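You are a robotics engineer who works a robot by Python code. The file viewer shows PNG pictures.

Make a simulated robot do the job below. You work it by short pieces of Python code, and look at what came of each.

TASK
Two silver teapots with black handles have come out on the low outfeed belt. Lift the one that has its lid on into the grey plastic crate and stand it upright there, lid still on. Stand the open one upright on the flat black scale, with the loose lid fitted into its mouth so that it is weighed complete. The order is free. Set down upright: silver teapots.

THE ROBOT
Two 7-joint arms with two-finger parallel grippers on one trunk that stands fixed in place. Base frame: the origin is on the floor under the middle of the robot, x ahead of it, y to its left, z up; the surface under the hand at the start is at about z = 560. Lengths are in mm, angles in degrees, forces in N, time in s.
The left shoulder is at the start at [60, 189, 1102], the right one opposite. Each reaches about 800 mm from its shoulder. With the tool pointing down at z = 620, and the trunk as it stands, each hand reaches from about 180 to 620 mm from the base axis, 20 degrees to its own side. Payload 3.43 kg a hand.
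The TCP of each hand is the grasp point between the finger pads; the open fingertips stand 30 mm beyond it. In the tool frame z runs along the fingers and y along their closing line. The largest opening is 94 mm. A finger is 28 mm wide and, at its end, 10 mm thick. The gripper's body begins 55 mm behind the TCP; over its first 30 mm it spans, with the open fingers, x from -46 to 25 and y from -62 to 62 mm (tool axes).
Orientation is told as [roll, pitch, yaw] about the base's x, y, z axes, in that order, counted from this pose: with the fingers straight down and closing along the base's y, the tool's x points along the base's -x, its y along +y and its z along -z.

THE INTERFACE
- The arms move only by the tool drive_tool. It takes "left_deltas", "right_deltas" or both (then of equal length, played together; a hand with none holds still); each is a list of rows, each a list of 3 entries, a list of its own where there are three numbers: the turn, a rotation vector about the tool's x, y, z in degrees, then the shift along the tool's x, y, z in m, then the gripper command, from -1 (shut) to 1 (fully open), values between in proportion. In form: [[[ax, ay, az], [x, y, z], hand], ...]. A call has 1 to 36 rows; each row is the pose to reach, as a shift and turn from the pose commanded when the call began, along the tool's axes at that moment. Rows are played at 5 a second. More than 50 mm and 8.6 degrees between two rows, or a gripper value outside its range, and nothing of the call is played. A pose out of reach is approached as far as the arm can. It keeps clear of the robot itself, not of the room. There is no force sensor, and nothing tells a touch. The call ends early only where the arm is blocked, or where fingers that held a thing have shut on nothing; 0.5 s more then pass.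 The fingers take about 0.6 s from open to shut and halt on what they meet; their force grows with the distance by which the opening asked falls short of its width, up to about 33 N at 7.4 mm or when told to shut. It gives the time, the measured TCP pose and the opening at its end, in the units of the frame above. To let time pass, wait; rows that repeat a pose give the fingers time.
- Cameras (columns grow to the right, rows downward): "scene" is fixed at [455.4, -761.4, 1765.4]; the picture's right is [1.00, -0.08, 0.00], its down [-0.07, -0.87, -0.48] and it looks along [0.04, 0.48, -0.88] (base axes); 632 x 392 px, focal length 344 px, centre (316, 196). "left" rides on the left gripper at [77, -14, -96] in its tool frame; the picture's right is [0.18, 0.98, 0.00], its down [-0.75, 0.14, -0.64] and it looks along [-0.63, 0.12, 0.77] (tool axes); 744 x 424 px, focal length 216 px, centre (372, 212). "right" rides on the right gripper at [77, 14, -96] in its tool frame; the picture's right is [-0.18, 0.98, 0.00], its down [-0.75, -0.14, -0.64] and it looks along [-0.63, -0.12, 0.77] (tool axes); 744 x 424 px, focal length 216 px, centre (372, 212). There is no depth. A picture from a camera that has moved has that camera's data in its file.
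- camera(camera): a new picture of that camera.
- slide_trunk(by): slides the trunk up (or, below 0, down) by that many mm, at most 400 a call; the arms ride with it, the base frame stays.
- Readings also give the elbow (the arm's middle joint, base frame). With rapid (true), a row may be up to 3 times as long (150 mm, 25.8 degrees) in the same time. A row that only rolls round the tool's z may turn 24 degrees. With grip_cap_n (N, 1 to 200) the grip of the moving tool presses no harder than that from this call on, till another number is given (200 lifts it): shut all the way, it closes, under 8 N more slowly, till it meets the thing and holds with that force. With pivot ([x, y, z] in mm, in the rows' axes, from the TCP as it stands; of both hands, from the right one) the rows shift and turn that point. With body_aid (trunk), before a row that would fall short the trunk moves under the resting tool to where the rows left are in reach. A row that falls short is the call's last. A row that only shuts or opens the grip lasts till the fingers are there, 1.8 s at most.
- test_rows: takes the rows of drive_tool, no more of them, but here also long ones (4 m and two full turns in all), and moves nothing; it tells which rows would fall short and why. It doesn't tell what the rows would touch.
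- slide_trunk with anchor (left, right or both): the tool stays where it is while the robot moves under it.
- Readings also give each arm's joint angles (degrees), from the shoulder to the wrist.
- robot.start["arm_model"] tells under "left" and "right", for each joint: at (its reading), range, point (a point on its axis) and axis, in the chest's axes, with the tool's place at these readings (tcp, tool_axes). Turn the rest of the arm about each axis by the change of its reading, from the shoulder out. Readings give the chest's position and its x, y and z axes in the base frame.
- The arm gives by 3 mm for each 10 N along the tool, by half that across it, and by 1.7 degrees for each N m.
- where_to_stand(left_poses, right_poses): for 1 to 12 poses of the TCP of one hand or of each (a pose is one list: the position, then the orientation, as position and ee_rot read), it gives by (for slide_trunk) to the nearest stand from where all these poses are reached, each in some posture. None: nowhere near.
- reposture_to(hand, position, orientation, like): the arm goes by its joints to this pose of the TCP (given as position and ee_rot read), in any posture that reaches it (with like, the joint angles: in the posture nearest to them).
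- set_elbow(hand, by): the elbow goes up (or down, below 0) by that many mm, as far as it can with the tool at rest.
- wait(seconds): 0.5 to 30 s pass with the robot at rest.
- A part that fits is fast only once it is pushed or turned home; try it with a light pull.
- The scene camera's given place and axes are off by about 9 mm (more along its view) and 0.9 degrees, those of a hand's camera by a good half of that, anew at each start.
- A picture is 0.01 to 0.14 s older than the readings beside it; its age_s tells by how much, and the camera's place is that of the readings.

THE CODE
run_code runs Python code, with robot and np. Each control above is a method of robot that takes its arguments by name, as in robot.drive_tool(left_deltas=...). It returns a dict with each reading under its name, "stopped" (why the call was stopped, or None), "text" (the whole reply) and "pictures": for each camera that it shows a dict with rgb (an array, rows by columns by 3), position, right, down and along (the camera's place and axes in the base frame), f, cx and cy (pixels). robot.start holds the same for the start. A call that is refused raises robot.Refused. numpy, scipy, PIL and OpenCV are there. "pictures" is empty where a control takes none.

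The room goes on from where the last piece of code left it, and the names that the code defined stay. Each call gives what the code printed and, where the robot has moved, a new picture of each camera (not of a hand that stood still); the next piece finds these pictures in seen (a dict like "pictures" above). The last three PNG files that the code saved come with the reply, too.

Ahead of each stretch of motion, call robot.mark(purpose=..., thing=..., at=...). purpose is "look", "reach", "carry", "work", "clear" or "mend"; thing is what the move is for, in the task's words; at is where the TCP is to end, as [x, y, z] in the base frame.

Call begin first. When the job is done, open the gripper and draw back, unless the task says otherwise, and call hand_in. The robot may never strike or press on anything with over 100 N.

Request:
begin()

```text
The code runs in /workdir/runs/start0.
time_s: 0.0
left_position: [348.6, 322.3, 934.3]
left_ee_rot: [0.0, 0.1, 0.0]
left_width: 94.1
left_joint angles: [24.8, 12.1, 25.5, 114.0, 0.0, 28.4, -24.8]
left_elbow: [201.5, 254.7, 1363.5]
right_position: [405.6, -85.9, 934.1]
right_ee_rot: [-0.1, 0.0, 0.0]
right_width: 94.1
right_joint angles: [-16.8, 16.5, 27.0, 102.7, 0.0, 33.8, 16.8]
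right_elbow: [230.6, -137.5, 1345.8]
trunk travel left (down, up): [-674.0, 316.0]
chest position: [1.7, 0.0, 1103.2]
chest axes: [[1.0, -0.0002, -0.0013], [0.0002, 1.0, -0.0007], [0.0013, 0.0007, 1.0]]
at 0 s; pictures: scene, right, left
```

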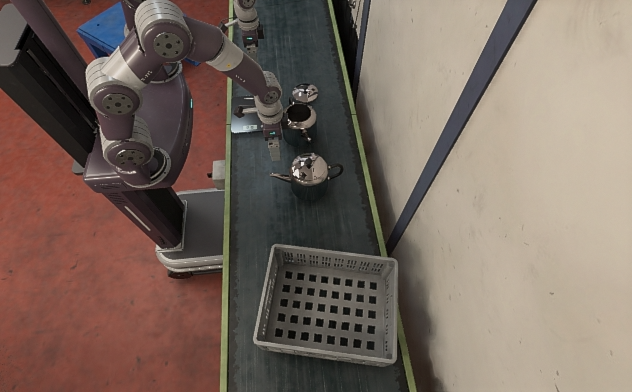

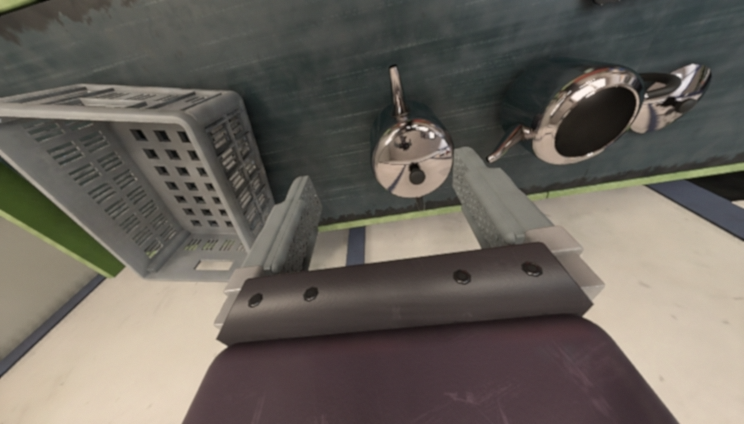

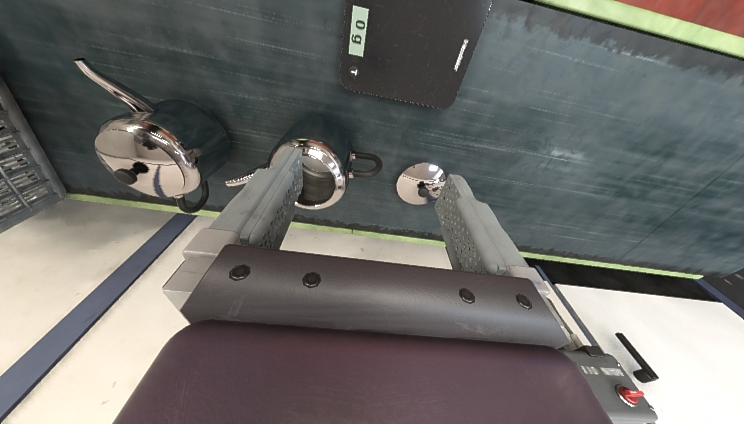

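```python
from PIL import Image
import cv2, json
S=robot.start
print(S.keys())
print(S['arm_model'])
for k,p in S['pictures'].items():
    print(k,{a:b for a,b in p.items() if a!='rgb'})
def crop(p,box,s,name):
    im=Image.fromarray(p['rgb']).crop(box)
    im=im.resize((im.width*s,im.height*s),Image.BICUBIC)
    im.save(name)
P0=S['pictures']
crop(P0['scene'],(220,60,380,220),7,'a.png')
crop(P0['left'],(50,0,500,250),3,'b.png')
crop(P0['right'],(340,30,744,240),3,'c.png')
```

```text
dict_keys(['stopped', 'text', 'time_s', 'left_position', 'left_ee_rot', 'left_width', 'left_joint angles', 'left_elbow', 'right_position', 'right_ee_rot', 'right_width', 'right_joint angles', 'right_elbow', 'trunk travel left (down, up)', 'chest position', 'chest axes', 'pictures', 'arm_model'])
{'left': {'at': [24.79, 12.09, 25.48, 114.03, 0.01, 28.38, -24.81], 'range': [[-129.0, 129.0], [-18.0, 155.0], [-26.0, 95.0], [2.0, 147.0], [-164.0, 164.0], [-115.0, 55.0], [-172.0, 172.0]], 'point': [[58.7, 188.2, -99.4], [58.5, 188.1, 0.6], [88.5, 201.9, 155.9], [201.2, 254.0, 260.8], [266.4, 284.1, 201.2], [346.0, 320.9, 39.6], [346.1, 320.9, -30.4]], 'axis': [[-0.0013, -0.0007, 1.0], [-0.4194, 0.9078, 0.0001], [-0.4194, 0.9078, 0.0001], [-0.4194, 0.9078, 0.0001], [-0.433, -0.2001, 0.8789], [-0.4194, 0.9078, 0.0], [-0.0017, -0.0008, 1.0]], 'slides': [False, False, False, False, False, False, False], 'tcp': [346.3, 321.0, -165.4], 'tool_axes': [[-1.0, 0.0003, -0.0017], [0.0003, 1.0, 0.0008], [0.0017, 0.0008, -1.0]]}, 'right': {'at': [-16.81, 16.52, 26.95, 102.71, 0.0, 33.8, 16.81], 'range': [[-129.0, 129.0], [-18.0, 155.0], [-26.0, 95.0], [2.0, 147.0], [-164.0, 164.0], [-115.0, 55.0], [-172.0, 172.0]], 'point': [[58.7, -189.5, -99.6], [58.5, -189.6, 0.4], [101.5, -176.6, 152.6], [230.1, -137.8, 244.2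], [303.8, -115.5, 191.7], [402.0, -85.8, 39.0], [402.2, -85.7, -31.0]], 'axis': [[0.0013, 0.0007, -1.0], [-0.2893, 0.9573, 0.0003], [-0.2893, 0.9573, 0.0003], [-0.2893, 0.9573, 0.0003], [0.5339, 0.1615, -0.83], [-0.2893, 0.9573, 0.0003], [0.0017, 0.0008, -1.0]], 'slides': [False, False, False, False, False, False, False], 'tcp': [402.4, -85.6, -166.0], 'tool_axes': [[-1.0, 0.0, -0.0017], [0.0, 1.0, 0.0008], [0.0017, 0.0008, -1.0]]}}
scene {'position': array([ 455.4, -761.4, 1765.4]), 'right': array([ 0.9966, -0.0828,  0.    ]), 'down': array([-0.0727, -0.8749, -0.4788]), 'along': array([ 0.0397,  0.4771, -0.8779]), 'f': 344.3, 'cx': 316.0, 'cy': 196.0, 'age_s': 0.031}
right {'position': array([ 328.9,  -70.2, 1032.7]), 'right': array([1.850e-01, 9.828e-01, 4.000e-04]), 'down': array([ 0.7537, -0.1421,  0.6417]), 'along': array([ 0.6307, -0.1183, -0.7669]), 'f': 215.9, 'cx': 372.0, 'cy': 212.0, 'age_s': 0.044}
left {'position': array([ 272.7,  307.5, 1030.9]), 'right': array([-1.852e-01,  9.827e-01, -1.000e-04]), 'down': array([0.7545, 0.1422, 0.6407]), 'along': array([ 0.6297,  0.1187, -0.7678]), 'f': 215.9, 'cx': 372.0, 'cy': 212.0, 'age_s': 0.042}
at 0 s; pictures: a.png, b.png, c.png
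```

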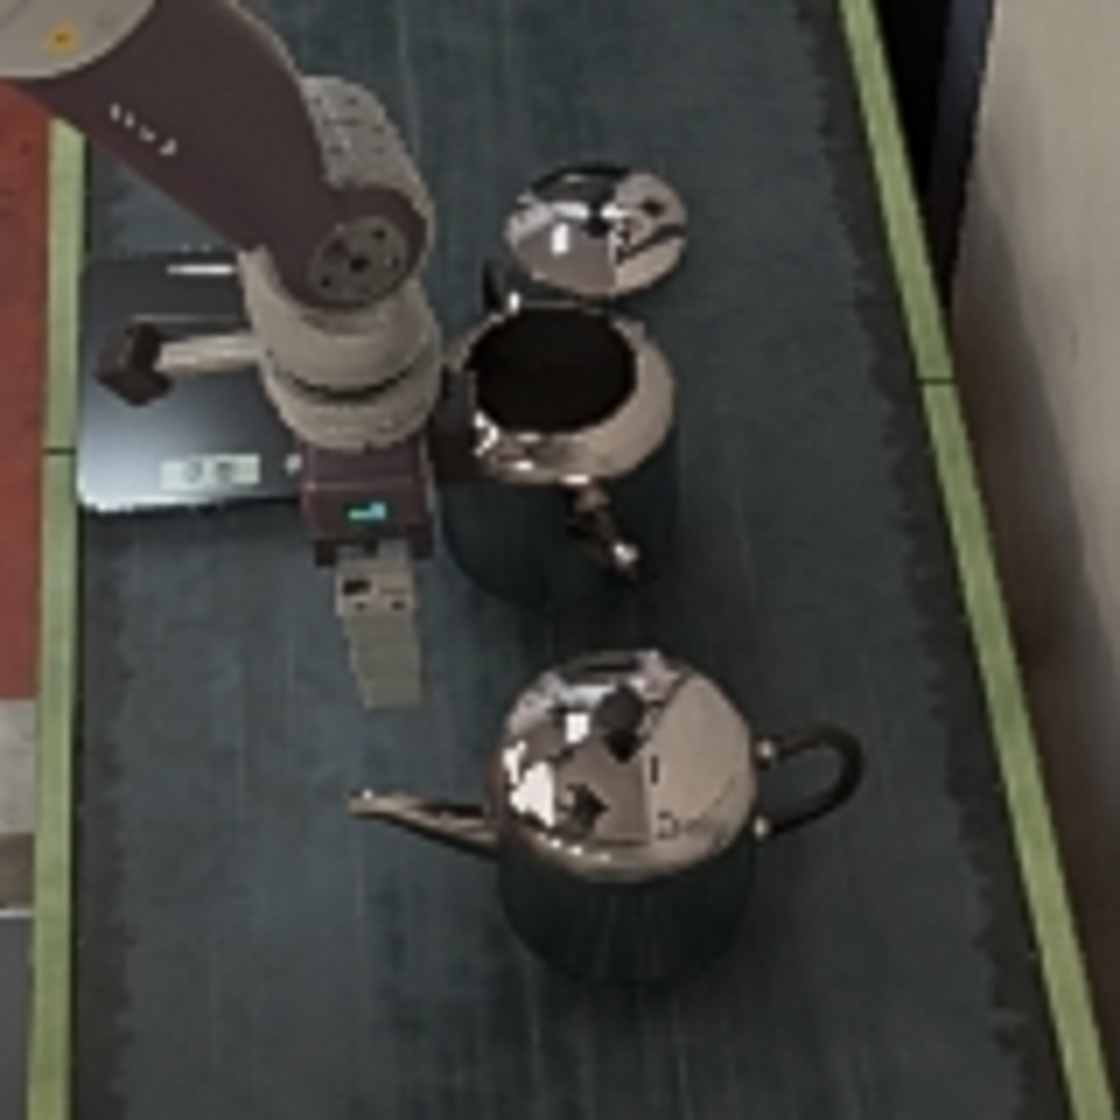

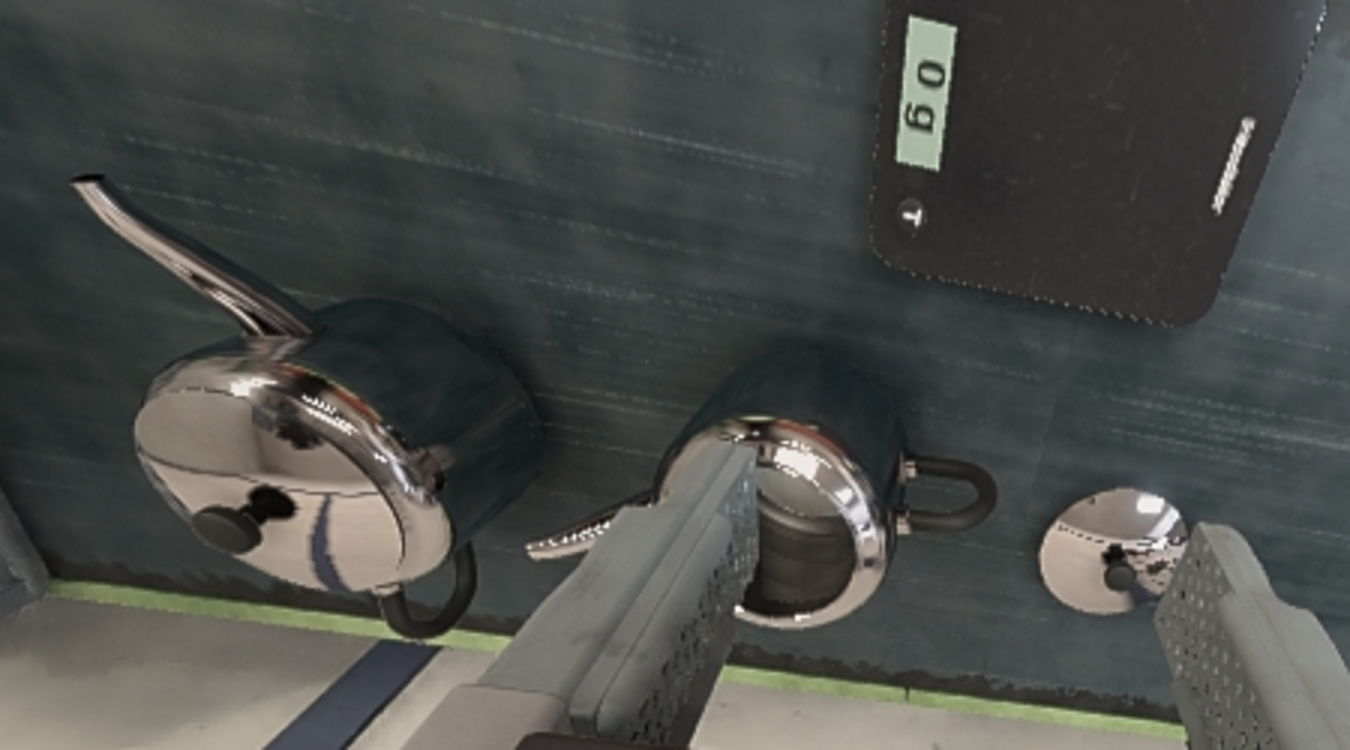

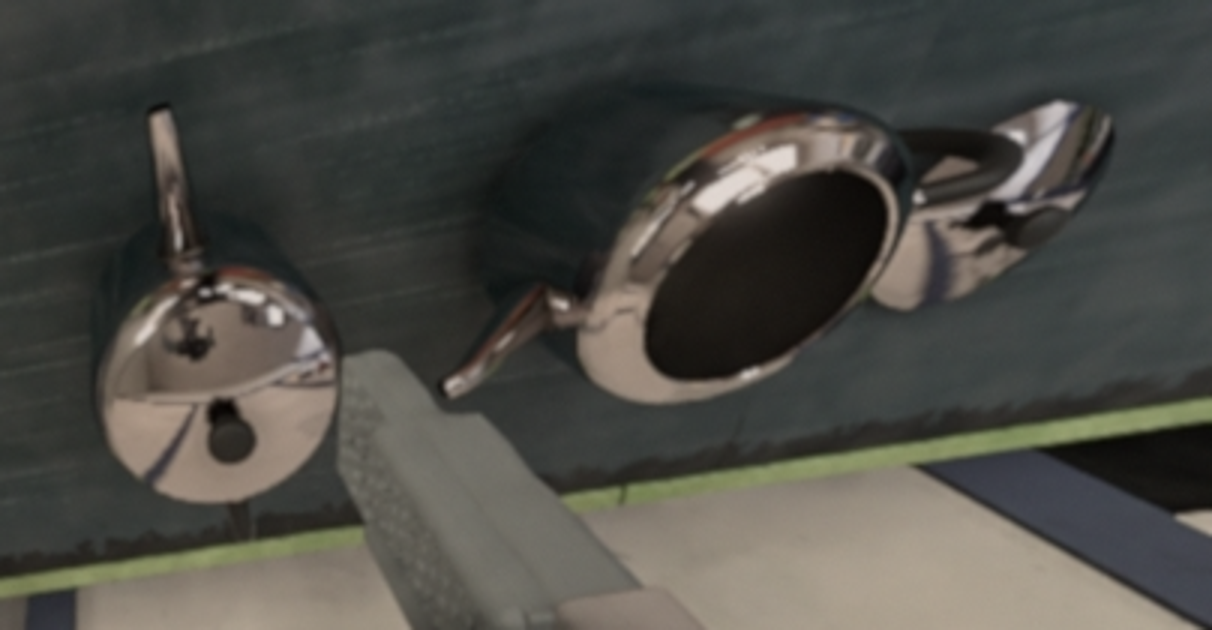

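```python
def ray(p,uv):
    d=p['along']+p['right']*(uv[0]-p['cx'])/p['f']+p['down']*(uv[1]-p['cy'])/p['f']
    return np.array(p['position'],float),d/np.linalg.norm(d)
def tri(obs):
    A=np.zeros((3,3));b=np.zeros(3)
    for p,uv in obs:
        o,d=ray(p,uv);M=np.eye(3)-np.outer(d,d);A+=M;b+=M@o
    x=np.linalg.solve(A,b)
    res=[]
    for p,uv in obs:
        o,d=ray(p,uv);res.append(np.linalg.norm(np.cross(x-o,d)))
    return x.round(1),np.round(res,1)
def onz(p,uv,z):
    o,d=ray(p,uv);return (o+d*(z-o[2])/d[2]).round(1)
def proj(p,X):
    X=np.asarray(X,float)-p['position']
    z=X@p['along']
    return np.stack([p['cx']+p['f']*(X@p['right'])/z,p['cy']+p['f']*(X@p['down'])/z],-1)
sc=lambda u,v:(P0['scene'],(220+u/7,60+v/7))
lf=lambda u,v:(P0['left'],(50+u/3,v/3))
rt=lambda u,v:(P0['right'],(340+u/3,30+v/3))
F={'knobA':[sc(617,708),lf(224,529),rt(230,440)],
'spoutA':[sc(358,800),lf(87,180),rt(159,106)],
'spoutB':[sc(628,565),lf(530,550),rt(445,390)],
'knobL':[sc(597,200),lf(1121,576),rt(1035,228)],
'hAtop':[sc(765,750),lf(385,590)],
'beltseam':[sc(935,382),lf(907,694),rt(624,494)],
'T':[sc(293,463),lf(911,216)],
'disp1':[sc(258,483),lf(897,162)],
'disp2':[sc(162,488),lf(909,16)],
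'logo':[sc(170,270),lf(1249,120)],
}
for k,o in F.items():
    print(k,tri(o), tri(o[1:]) if len(o)>2 else '')
print(tri([sc(552,368),rt(768,275)]))
crop(P0['scene'],(230,220,420,390),6,'a.png')
crop(P0['right'],(0,60,330,300),4,'b.png')
crop(P0['left'],(220,90,470,230),6,'c.png')
```

```text
knobA (array([502.8, -40.9, 736.9]), array([21.9, 10.6, 11.7])) (array([510.7, -34.1, 741.5]), array([0.3, 0.3]))
spoutA (array([361.5, -58.9, 687.8]), array([18.4,  9.4, 11.8])) (array([367.2, -49.7, 699.9]), array([0.5, 0.5]))
spoutB (array([516.9,  83.3, 697.6]), array([22.8, 11.8, 11.5])) (array([526.2,  90.1, 700.9]), array([0.3, 0.3]))
knobL (array([523.3, 463.6, 608.2]), array([26.9, 18.3, 11.9])) (array([543.3, 486.6, 595.6]), array([0.6, 0.6]))
hAtop (array([580.5, -35.5, 671.5]), array([17.4, 17.4])) 
beltseam (array([731.5, 323.7, 561.9]), array([21.4, 14.2,  9.2])) (array([750.5, 335.5, 555. ]), array([0.4, 0.4]))
T (array([315.9, 279.3, 557.2]), array([20., 20.])) 
disp1 (array([292. , 268. , 550.9]), array([19., 19.])) 
disp2 (array([228.9, 268.3, 547.2]), array([17.3, 17.3])) 
logo (array([232.3, 469.6, 539.3]), array([20.9, 20.9])) 
(array([465.4, 179.7, 747.4]), array([11., 11.]))
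at 0 s; pictures: a.png, b.png, c.png
```

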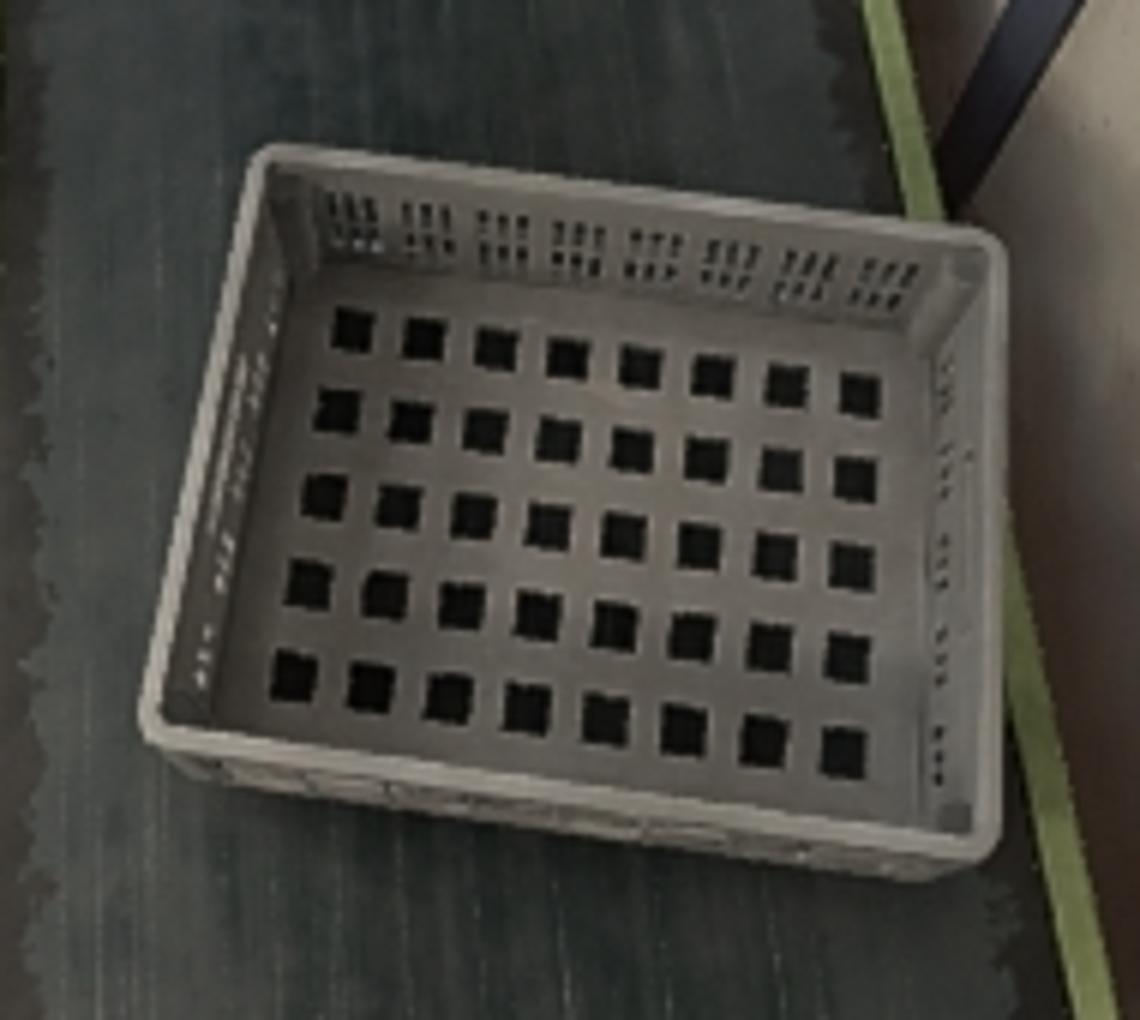

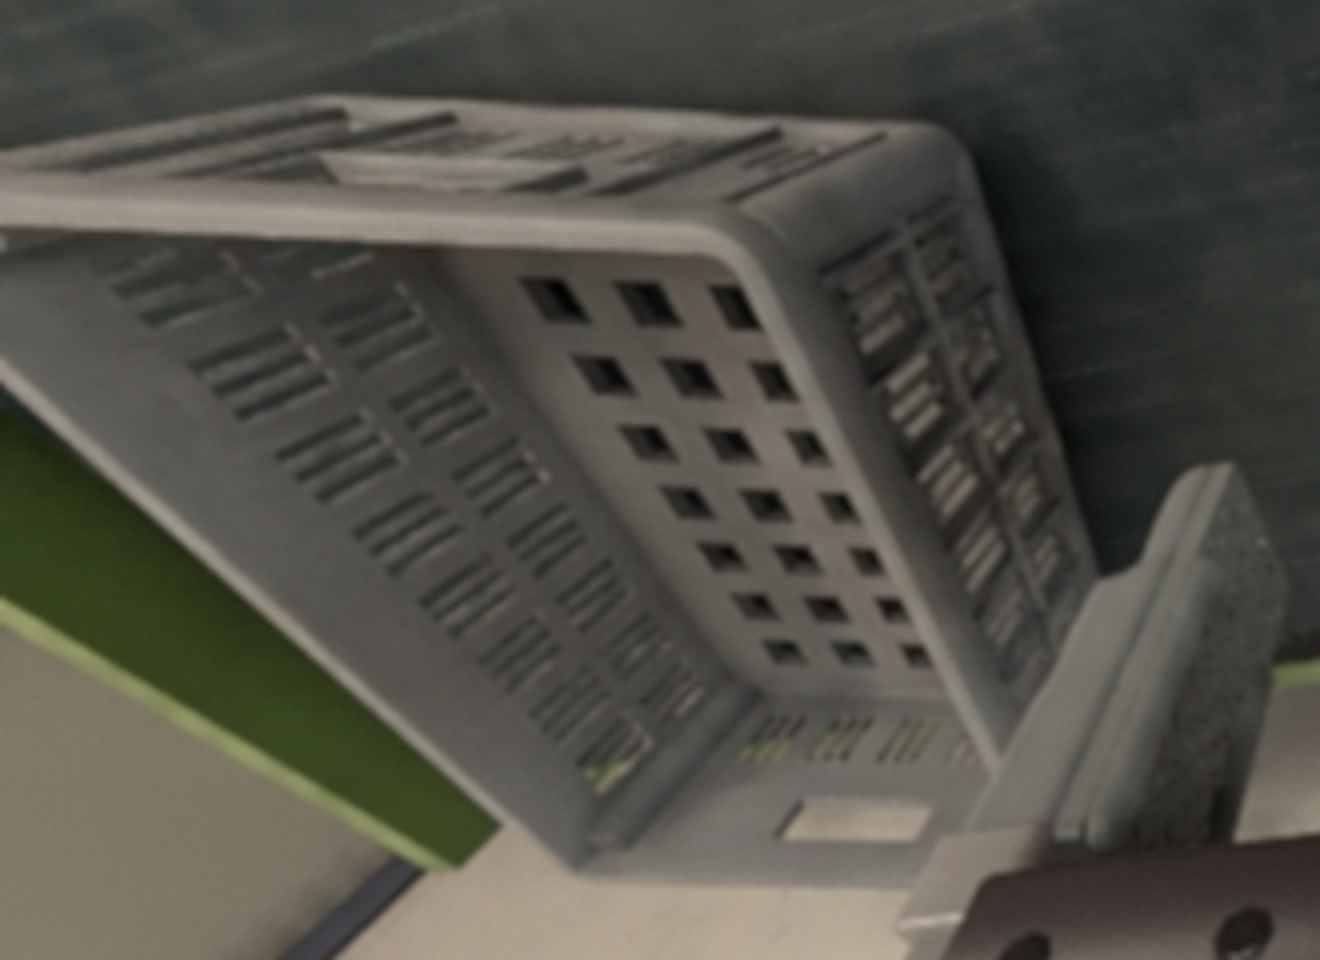

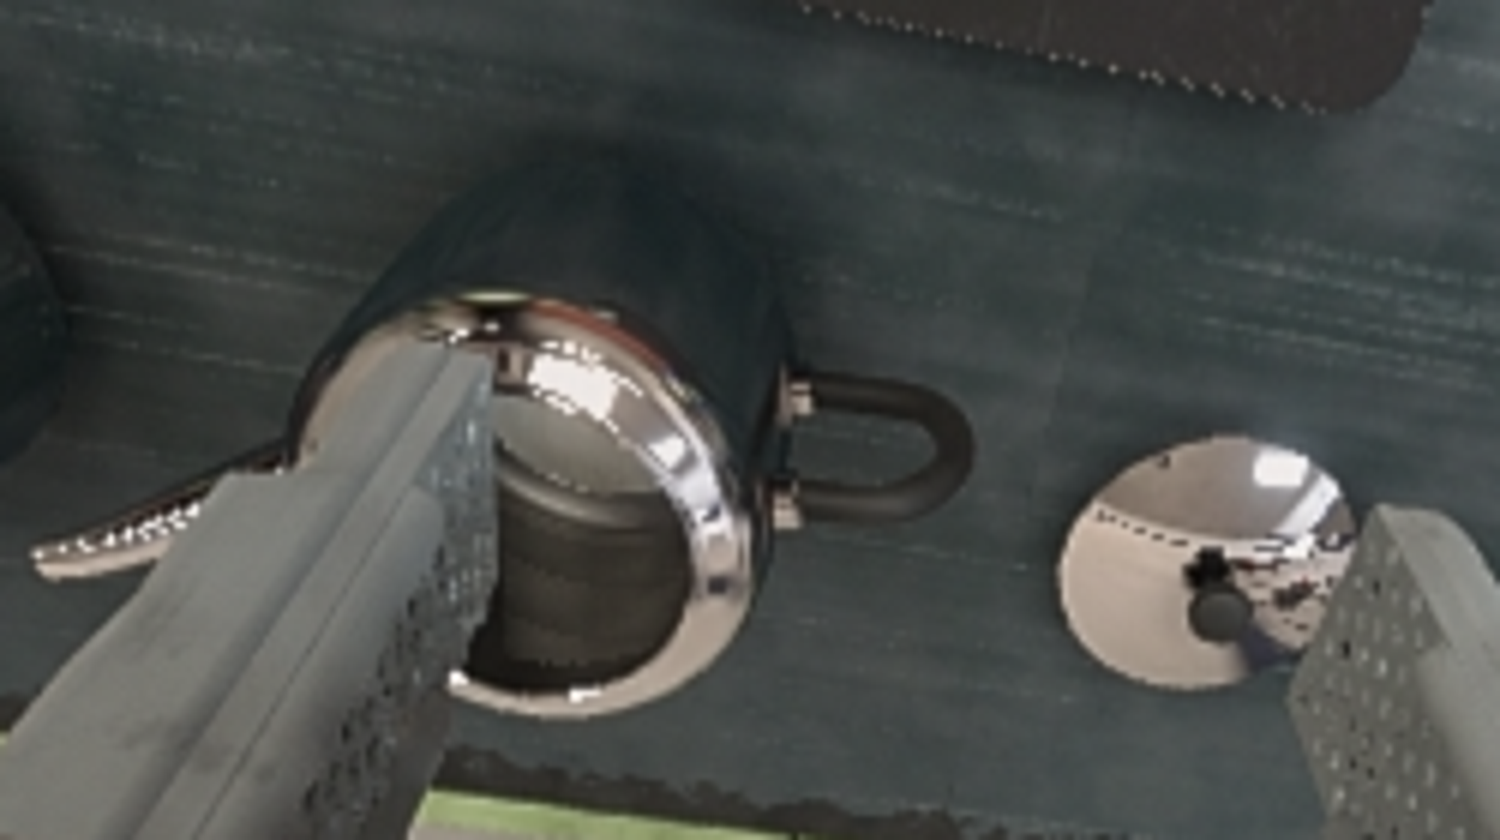

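```python
from scipy.spatial.transform import Rotation as Rot
from scipy.optimize import least_squares
for k in P0: P0[k]['name']=k
def corr(p,c):
    # c: 3 shift (cam axes), 3 rot (cam axes deg)
    M=np.stack([p['right'],p['down'],p['along']],1)
    u,s,vt=np.linalg.svd(M);M=u@vt
    M2=M@Rot.from_rotvec(np.radians(c[3:6])).as_matrix()
    q=dict(p);q['position']=p['position']+M@c[:3]
    q['right'],q['down'],q['along']=M2.T
    return q
sc2=lambda u,v:(P0['scene'],(230+u/6,220+v/6))
rt2=lambda u,v:(P0['right'],(u/4,60+v/4))
holes=[((785,650),(843,752)),((853,652),(848,657)),((755,605),(764,740)),((826,607),(770,647)),((686,501),(605,719)),((765,504),(614,626)),((603,374),(449,698)),((693,377),(461,605)),((554,300),(370,687)),((650,304),(385,594))]
for i,(a,b) in enumerate(holes): F['hole%d'%i]=[rt2(*a),sc2(*b)]
F['cr1']=[rt2(742,240),sc2(266,154)]
F['cr3']=[rt2(580,865),sc2(985,850)]
known=[(sc(392,706),np.array([405.6,-140,904.1]))]
def BA(F,known,verbose=True,extra=None):
    keys=list(F)
    X0=np.concatenate([np.zeros(18)]+[tri(F[k])[0] for k in keys])
    idx={'scene':0,'left':6,'right':12}
    sig=np.array([6,6,10,.6,.6,.6]+[3.5,3.5,3.5,.35,.35,.35]*2)
    def res(x):
        r=[x[:18]/sig]
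        cache={}
        def cp(p):
            if id(p) not in cache: cache[id(p)]=corr(p,x[idx[p['name']]:idx[p['name']]+6])
            return cache[id(p)]
        for i,k in enumerate(keys):
            X=x[18+3*i:21+3*i]
            for p,uv in F[k]:
                r.append((proj(cp(p),X)-uv)/0.6)
        for (p,uv),X in known:
            r.append((proj(cp(p),X)-uv)/1.0)
        return np.concatenate(r)
    s=least_squares(res,X0,loss='soft_l1')
    C={n:s.x[i:i+6] for n,i in idx.items()}
    pts={k:s.x[18+3*i:21+3*i] for i,k in enumerate(keys)}
    if verbose:
        for n in C: print(n,C[n].round(2))
        for k in keys: print(k,pts[k].round(1),[np.round(np.linalg.norm(proj(corr(p,C[p['name']]),pts[k])-uv),1) for p,uv in F[k]])
        for (p,uv),X in known: print('known',(proj(corr(p,C[p['name']]),X)-uv).round(1))
    return C,pts
C,pts=BA(F,known)
```

```text
scene [ 2.85 -3.77  1.07  0.82  0.87  0.76]
left [ 0.67 -0.11 -0.58  0.02  0.   -0.06]
right [-1.32 -0.06  0.85 -0.06  0.04  0.01]
knobA [511.5 -35.3 740.6] [np.float64(0.2), np.float64(0.2), np.float64(0.3)]
spoutA [367.7 -51.  698.7] [np.float64(1.1), np.float64(0.1), np.float64(0.3)]
spoutB [527.4  89.4 699.5] [np.float64(0.1), np.float64(0.3), np.float64(0.2)]
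knobL [544.4 488.  593. ] [np.float64(0.3), np.float64(0.2), np.float64(0.0)]
hAtop [593.3 -26.7 679.1] [np.float64(0.5), np.float64(0.2)]
beltseam [753.8 336.9 552.1] [np.float64(0.7), np.float64(0.2), np.float64(0.2)]
T [331.4 286.1 581. ] [np.float64(0.1), np.float64(0.0)]
disp1 [307.8 274.7 577.3] [np.float64(0.0), np.float64(0.0)]
disp2 [247.2 273.8 580.3] [np.float64(0.2), np.float64(0.0)]
logo [253.5 460.2 582.8] [np.float64(0.0), np.float64(0.0)]
hole0 [ 653.7 -651.5  570.5] [np.float64(0.1), np.float64(0.1)]
hole1 [ 664.9 -604.6  570.2] [np.float64(0.0), np.float64(0.0)]
hole2 [ 612.1 -641.6  571.1] [np.float64(0.0), np.float64(0.0)]
hole3 [ 623.2 -595.2  570.3] [np.float64(0.0), np.float64(0.0)]
hole4 [ 528.7 -622.6  571.3] [np.float64(0.0), np.float64(0.0)]
hole5 [ 539.9 -575.8  570.8] [np.float64(0.1), np.float64(0.1)]
hole6 [ 446.  -603.6  571. ] [np.float64(0.1), np.float64(0.1)]
hole7 [ 457.2 -556.3  569.6] [np.float64(0.0), np.float64(0.1)]
hole8 [ 404.5 -593.8  571.4] [np.float64(0.0), np.float64(0.1)]
hole9 [ 416.1 -546.4  570.2] [np.float64(0.1), np.float64(0.1)]
cr1 [ 374.1 -341.6  721.7] [np.float64(0.1), np.float64(0.2)]
cr3 [ 685.1 -712.7  722.6] [np.float64(0.2), np.float64(0.3)]
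known [ 0.2 -0.1]
at 0 s; pictures: none, as the robot has not moved
```

```python
Q={k:corr(P0[k],C[k]) for k in P0}
sc=lambda u,v:(Q['scene'],(220+u/7,60+v/7))
lf=lambda u,v:(Q['left'],(50+u/3,v/3))
rt=lambda u,v:(Q['right'],(340+u/3,30+v/3))
sc2=lambda u,v:(Q['scene'],(230+u/6,220+v/6))
lf2=lambda u,v:(Q['left'],(220+u/6,90+v/6))
print('crate',[onz(*sc2(*a),722) for a in [(258,143),(1005,230),(998,865),(135,740)]])
print('crate floor centre',onz(*sc2(586,531),570.5))
print('scale',[onz(*sc(*a),580) for a in [(78,512),(88,255)]],[onz(*lf(*a),580) for a in [(868,262),(1205,330),(888,0),(1328,0)]])
# mouth circle fit
mouth=[sc(467,375),sc(637,372),sc(552,305),sc(555,433),rt(645,335),rt(887,210),rt(835,171),rt(700,379),rt(735,208),rt(815,333),lf2(692,580),lf2(560,692),lf2(650,470),lf2(560,407),lf2(650,665)]
def circfit(obs,x0,fix=None):
    def res(x):
        return [np.linalg.norm(onz_(p,uv,x[2])[:2]-x[:2])-x[3] for p,uv in obs]
    s=least_squares(res,x0);return s.x.round(1),s.fun.round(1)
def onz_(p,uv,z):
    o,d=ray(p,uv);return (o+d*(z-o[2])/d[2])
print('mouth',circfit(mouth,[480,230,710,50]))
lid=[sc(505,232),sc(689,230),sc(597,165),sc(600,297),lf2(1058,575),lf2(1230,435),lf2(1190,689),lf2(1120,478),lf2(1100,660),lf2(1335,480),rt(1065,99),rt(1114,130),rt(905,311),rt(990,278)]
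print('lid',circfit(lid,[544,488,570,50]))
def onplane(p,uv,P,n):
    o,d=ray(p,uv);return o+d*((P-o)@n)/(d@n)
cA=pts['knobA'];dA=cA-pts['spoutA'];dA[2]=0;print(np.linalg.norm(dA));dA/=np.linalg.norm(dA);nA=np.array([-dA[1],dA[0],0]);print('dirA',np.degrees(np.arctan2(dA[1],dA[0])))
for a in [sc(765,750),sc(800,738),sc(830,736),sc(853,765),sc(835,798),sc(800,817),sc(762,828),lf(388,595),lf(400,622),lf(425,630),lf(455,610),lf(467,575),lf(465,550)]:
    X=onplane(*a,cA,nA);print(X.round(1),((X-cA)@dA).round(1))
```

```text
crate [array([ 369.6, -335.1,  722. ]), array([ 759.4, -423. ,  722. ]), array([ 690.6, -719.1,  722. ]), array([ 300.4, -626.5,  722. ])]
crate floor centre [ 530.3 -524.1  570.5]
scale [array([195.4, 259.7, 580. ]), array([198. , 482.1, 580. ])] [array([360.1, 263.3, 580. ]), array([358.2, 482.3, 580. ]), array([243.3, 262.7, 580. ]), array([202.5, 478.3, 580. ])]
mouth (array([496.1, 234. , 703.5,  50. ]), array([-0.8,  0.4,  2. , -2.1,  1.5, -1.3,  0.2, -0.6,  0.6, -1.1, -1.2,
        0.5, -0.3,  1.6,  0.6]))
lid (array([543.1, 487.1, 564.1,  62.3]), array([ 1.9,  0.3,  3.1, -2. ,  1.3,  0.1,  2.2, -2. ,  1.1, -0.3,  1.4,
       -2.3,  1.5, -6.2]))
144.64187226815608
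dirA 6.244513118390393
[591.8 -26.5 677.1] 80.8
[611.  -24.4 682.9] 100.1
[627.9 -22.5 679.7] 117.1
[643.2 -20.9 646.7] 132.5
[635.  -21.8 615.7] 124.3
[615.4 -23.9 602. ] 104.5
[593.4 -26.3 597.4] 82.4
[597.5 -25.9 679.6] 86.5
[618.3 -23.6 682.6] 107.5
[636.6 -21.6 668.8] 125.9
[642.6 -20.9 637.3] 131.9
[628.  -22.5 611.4] 117.2
[611.  -24.4 602.1] 100.1
at 0 s; pictures: none, as the robot has not moved
```

```python
def crop(p,box,s,name,gam=1.0,over=None):
    a=(255*(p['rgb']/255.)**gam).astype(np.uint8)
    im=Image.fromarray(a).crop(box)
    im=np.array(im.resize((im.width*s,im.height*s),Image.BICUBIC))
    if over:
        for X,col in over:
            uv=(proj(p,np.atleast_2d(X))-np.array(box[:2]))*s
            for u,v in uv:
                if abs(u)<1e4 and abs(v)<1e4: cv2.circle(im,(int(round(u)),int(round(v))),2,col,-1)
    Image.fromarray(im).save(name)
def circ(c,z,r,n=60):
    t=np.linspace(0,2*np.pi,n,endpoint=False)
    return np.stack([c[0]+r*np.cos(t),c[1]+r*np.sin(t),np.full(n,z)],1)
cB=np.array([496.1,234,0])
crop(Q['left'],(65,50,245,220),7,'a.png',.7)
crop(Q['right'],(480,45,720,175),6,'b.png',.7)
crop(Q['left'],(400,150,600,320),6,'c.png',.8)
print('chest',onz(Q['scene'],(193,110),950),onz(Q['scene'],(193,110),1000),onz(Q['scene'],(188,160),900))
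print('belt near',onz(Q['scene'],(225,220),560),onz(Q['scene'],(220,390),560),'far',onz(Q['scene'],(416,390),560),onz(Q['scene'],(357,115),560))
print('post',onz(Q['scene'],(388,250),560),onz(Q['right'],(357,229),560),onz(Q['left'],(186,215),560))
```

```text
chest [156.1  48.  950. ] [ 174.6   -1.3 1000. ] [ 137.2 -108.   900. ]
belt near [ 175.4 -153.1  560. ] [ 175.9 -728.2  560. ] far [ 771.2 -789.1  560. ] [769.4 329.5 560. ]
post [ 778.  -335.9  560. ] [ 776.2 -201.7  560. ] [ 769.3 -142.9  560. ]
at 0 s; pictures: a.png, b.png, c.png
```

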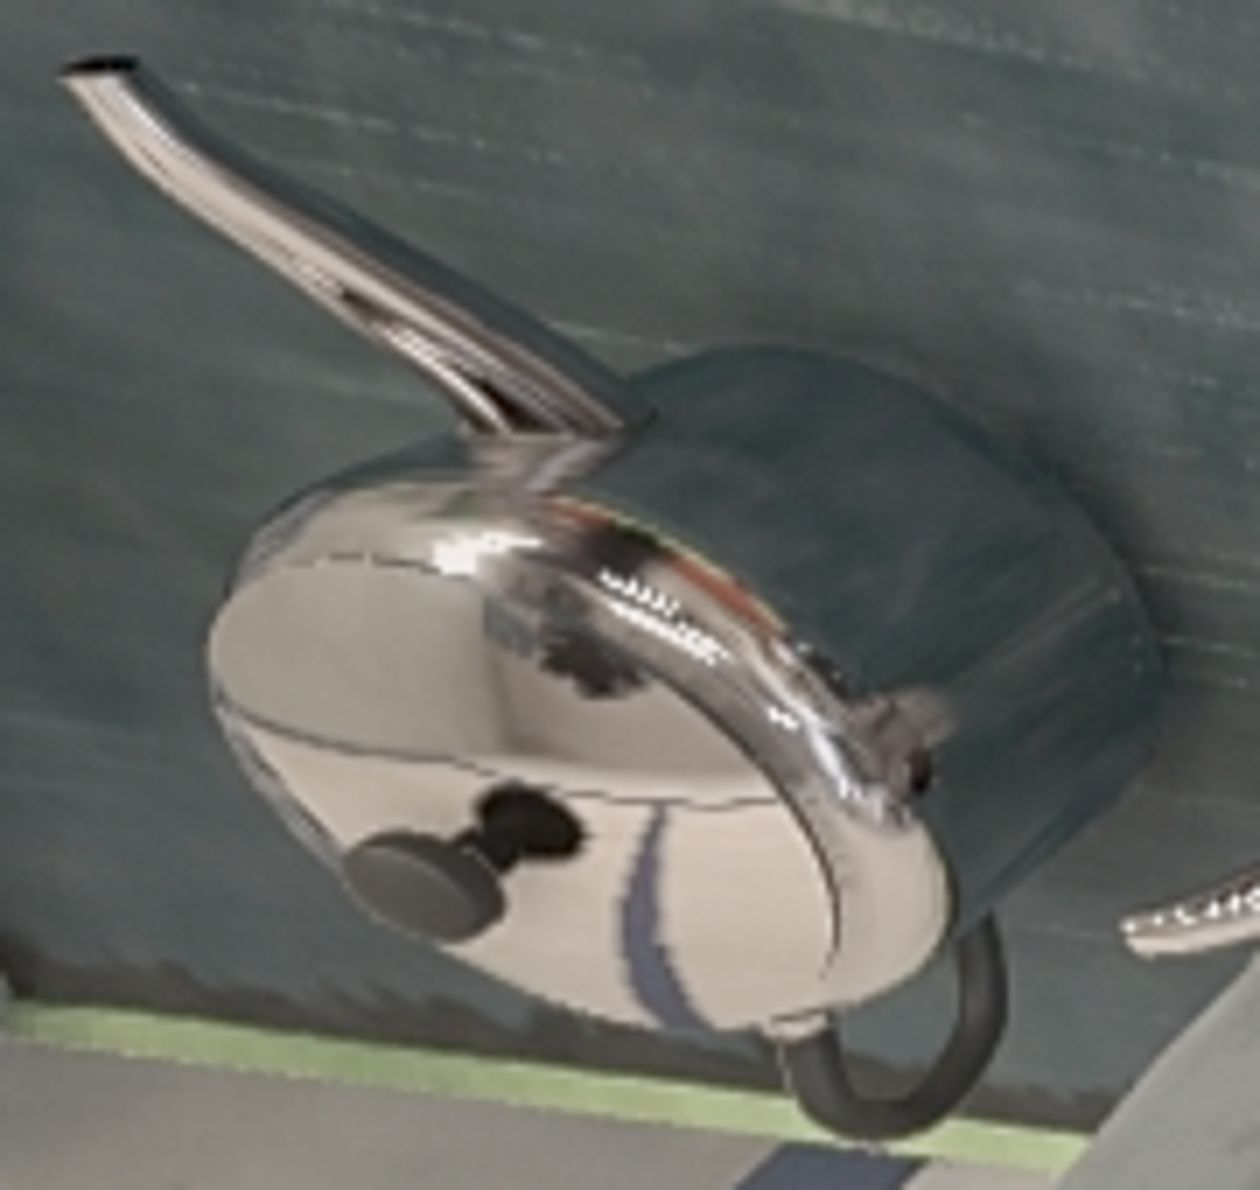

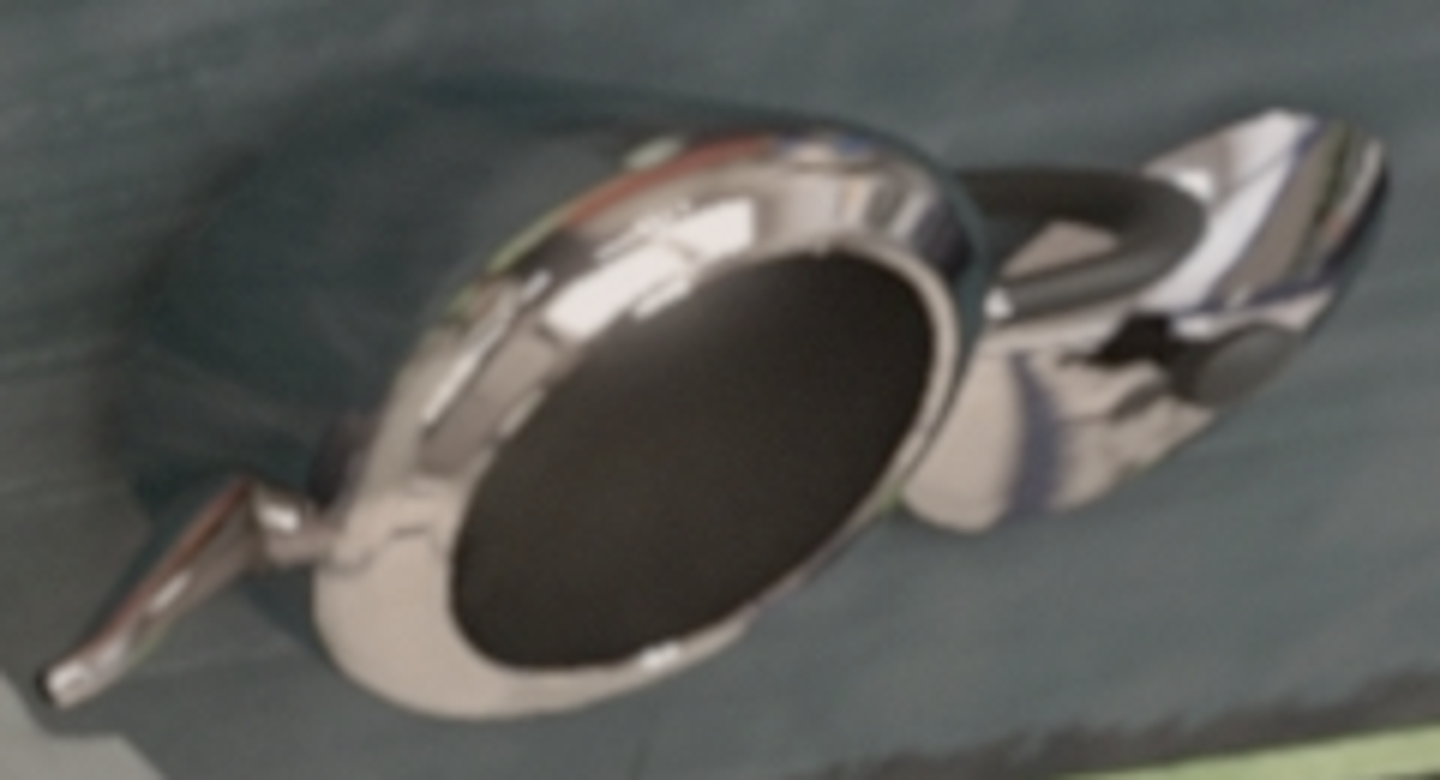

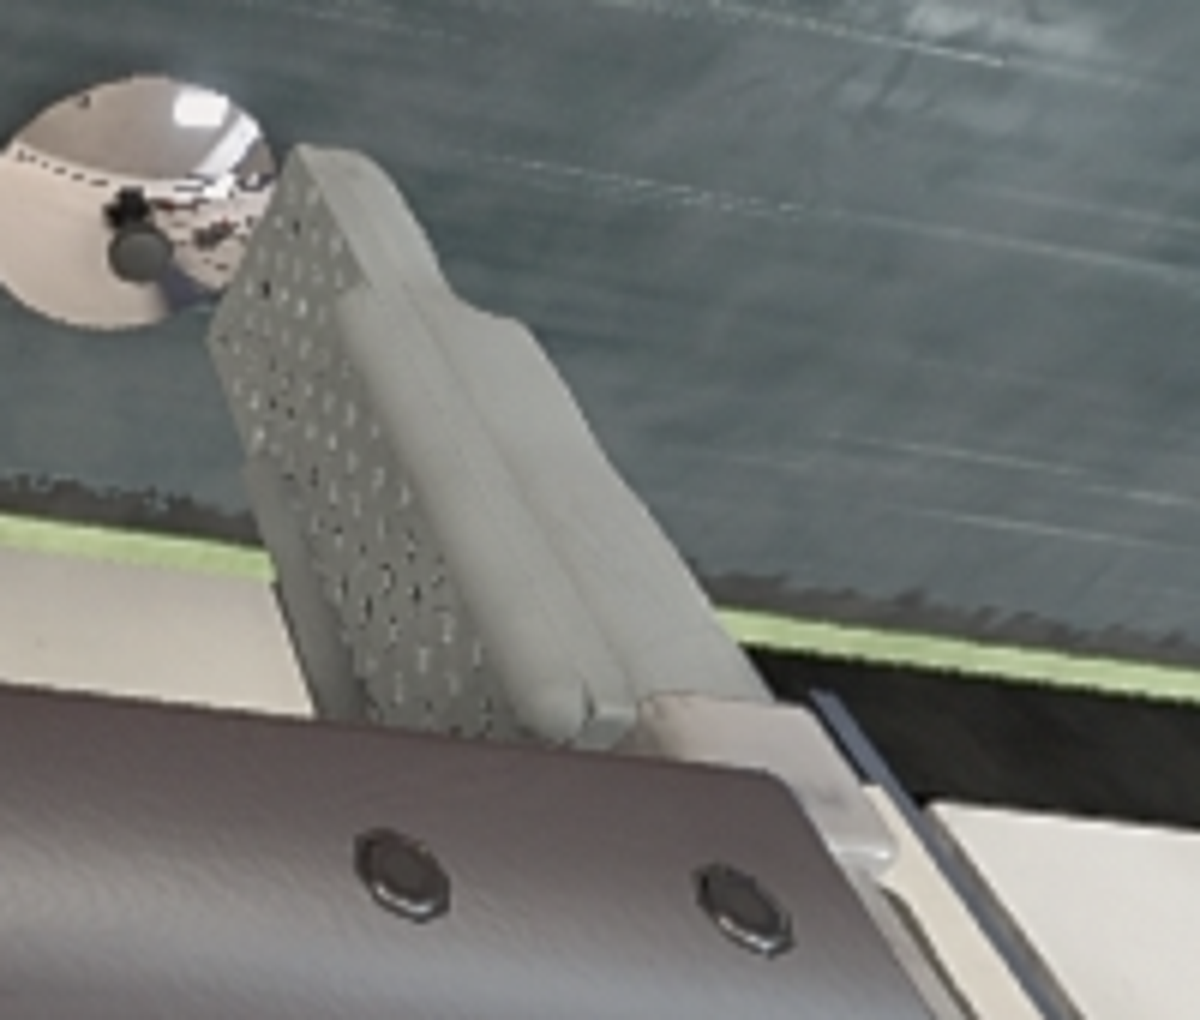

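```python
la=lambda u,v:(Q['left'],(65+u/7,50+v/7))
rb=lambda u,v:(Q['right'],(480+u/6,45+v/6))
lc=lambda u,v:(Q['left'],(400+u/6,150+v/6))
lidA=[la(350,558),la(260,575),la(210,650),la(700,715),la(790,820),la(836,920),la(822,978),la(700,1028),la(560,1000)]
s=least_squares(lambda x:[np.linalg.norm(onz_(p,uv,x[0])[:2]-cA[:2])-x[1] for p,uv in lidA],[705,58]);print('lidA',s.x,s.fun.round(1))
baseA=[la(770,345),la(660,372),la(900,375),la(1050,485),la(1140,590),la(1165,670)]
s=least_squares(lambda x:[np.linalg.norm(onz_(p,uv,x[0])[:2]-cA[:2])-x[1] for p,uv in baseA],[565,70]);print('baseA',s.x,s.fun.round(1))
print('knob r',[np.linalg.norm(onz_(*a,740)[:2]-cA[:2]).round(1) for a in [la(345,870),la(400,848),la(475,910),la(450,942),la(385,920)]])
dB=cB-pts['spoutB'];dB[2]=0;dB/=np.linalg.norm(dB);nB=np.array([-dB[1],dB[0],0]);print(np.degrees(np.arctan2(dB[1],dB[0])))
for a in [lf2(790,502),lf2(860,505),lf2(915,498),lf2(950,465),lf2(952,430),lf2(915,400),lf2(860,392),lf2(803,392),lf2(973,445),lf2(936,445),rb(1000,305),rb(1100,280),rb(1160,245),rb(1165,205),rb(1090,190)]:
    X=onplane(*a,cB,nB);print(X.round(1),((X-cB)@dB).round(1))
print('ferrule B',tri([lf2(787,508),rb(998,303)]))
R0=np.diag([-1.,1,-1])
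def Rof(e): return Rot.from_euler('xyz',e,degrees=True).as_matrix()@R0
def eof(R): return Rot.from_matrix(R@R0.T).as_euler('xyz',degrees=True)
pL=np.array(S['left_position']);RL=Rof(S['left_ee_rot'])
for a in [lc(297,146),lc(208,340),lc(365,285),lc(335,297),lc(250,460),lc(275,460),lc(510,735),lc(365,715),lc(570,680)]:
    X=onplane(*a,pL+RL[:,1]*47,RL[:,1]);print('pad',(RL.T@(X-pL)).round(1))
gA=cA+dA*120;gA[2]=650
for pit in (0,5,10,15):
  for yaw in (6,186):
    R=Rot.from_rotvec(-nA*np.radians(pit)).as_matrix()@Rof([0,0,yaw])
    r=robot.where_to_stand(right_poses=[list(map(float,gA))+list(map(float,eof(R)))])
    print(pit,yaw,R[:,2].round(2),r['text'])
```

```text
lidA [708.85860471  60.70995455] [-0.2 -0.5 -1.1 -0.6 -1.   1.4  1.4  0.8 -0.3]
baseA [572.11512428  72.62198691] [-1.1  0.1 -0.6 -2.3  1.9  2. ]
knob r [np.float64(14.3), np.float64(9.3), np.float64(10.0), np.float64(15.6), np.float64(17.3)]
102.1951601102313
[480.  308.3 673.9] 76.1
[475.4 329.9 676.8] 98.1
[471.8 346.6 673.2] 115.2
[469.4 357.7 652.3] 126.6
[469.1 358.9 627.7] 127.8
[471.8 346.7 604.1] 115.3
[475.9 327.4 596.6] 95.5
[480.3 307.3 595.4] 75.0
[467.7 365.5 638.9] 134.5
[470.3 353.5 638.3] 122.2
[477.9 318.3 673.9] 86.2
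[474.4 334.2 678.1] 102.5
[470.9 350.4 672.1] 119.1
[467.7 365.3 655.3] 134.3
[467.5 366.5 635.5] 135.6
ferrule B (array([474.7, 307.5, 684. ]), array([1.5, 1.5]))
pad [17.3 47.  23.8]
pad [-8.7 47.  22.9]
pad [16.6 47.  -0.2]
pad [12.6 47.   3.3]
pad [-8.8 47.   2.6]
pad [-4.9 47.  -1.4]
pad [  8.9  47.  -43.4]
pad [ -5.6  47.  -31.6]
pad [ 16.2  47.  -44. ]
0 6 [ 0.  0. -1.] by: None
0 186 [ 0.  0. -1.] by: None
5 6 [ 0.09  0.01 -1.  ] by: None
5 186 [ 0.09  0.01 -1.  ] by: None
10 6 [ 0.17  0.02 -0.98] by: -200.0
10 186 [ 0.17  0.02 -0.98] by: -200.0
15 6 [ 0.26  0.03 -0.97] by: -200.0
15 186 [ 0.26  0.03 -0.97] by: -200.0
at 0 s; pictures: scene
```

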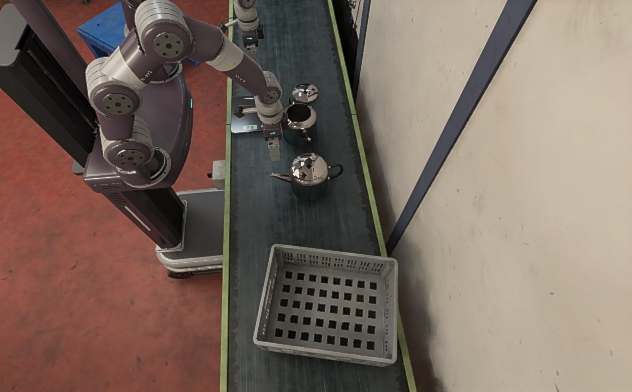

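```python
crop(P0['left'],(260,135,480,235),7,'a.png',.8)
crop(P0['right'],(275,135,495,235),7,'b.png',.8)
for h in ('left','right'):
    p=np.array(S[h+'_position']);R=Rof(S[h+'_ee_rot'])
    off=np.array([260,135]) if h=='left' else np.array([275,135])
    for sy in (-1,1):
        for sx in (1,-1):
            print(h,sx,sy,((proj(Q[h],p+R@np.array([14*sx,47*sy,30]))-off)*7).round(0))
    print(R.T@(P0[h]['position']-p))
```

```text
left 1 -1 [287.  97.]
left -1 -1 [293. 360.]
left 1 1 [1294.  272.]
left -1 1 [1190.  498.]
[ 76.06848312 -14.8        -96.46738245]
right 1 -1 [168. 263.]
right -1 -1 [272. 490.]
right 1 1 [1170.   89.]
right -1 1 [1165.  352.]
[ 76.7         15.52788671 -98.62725148]
at 0 s; pictures: a.png, b.png
```

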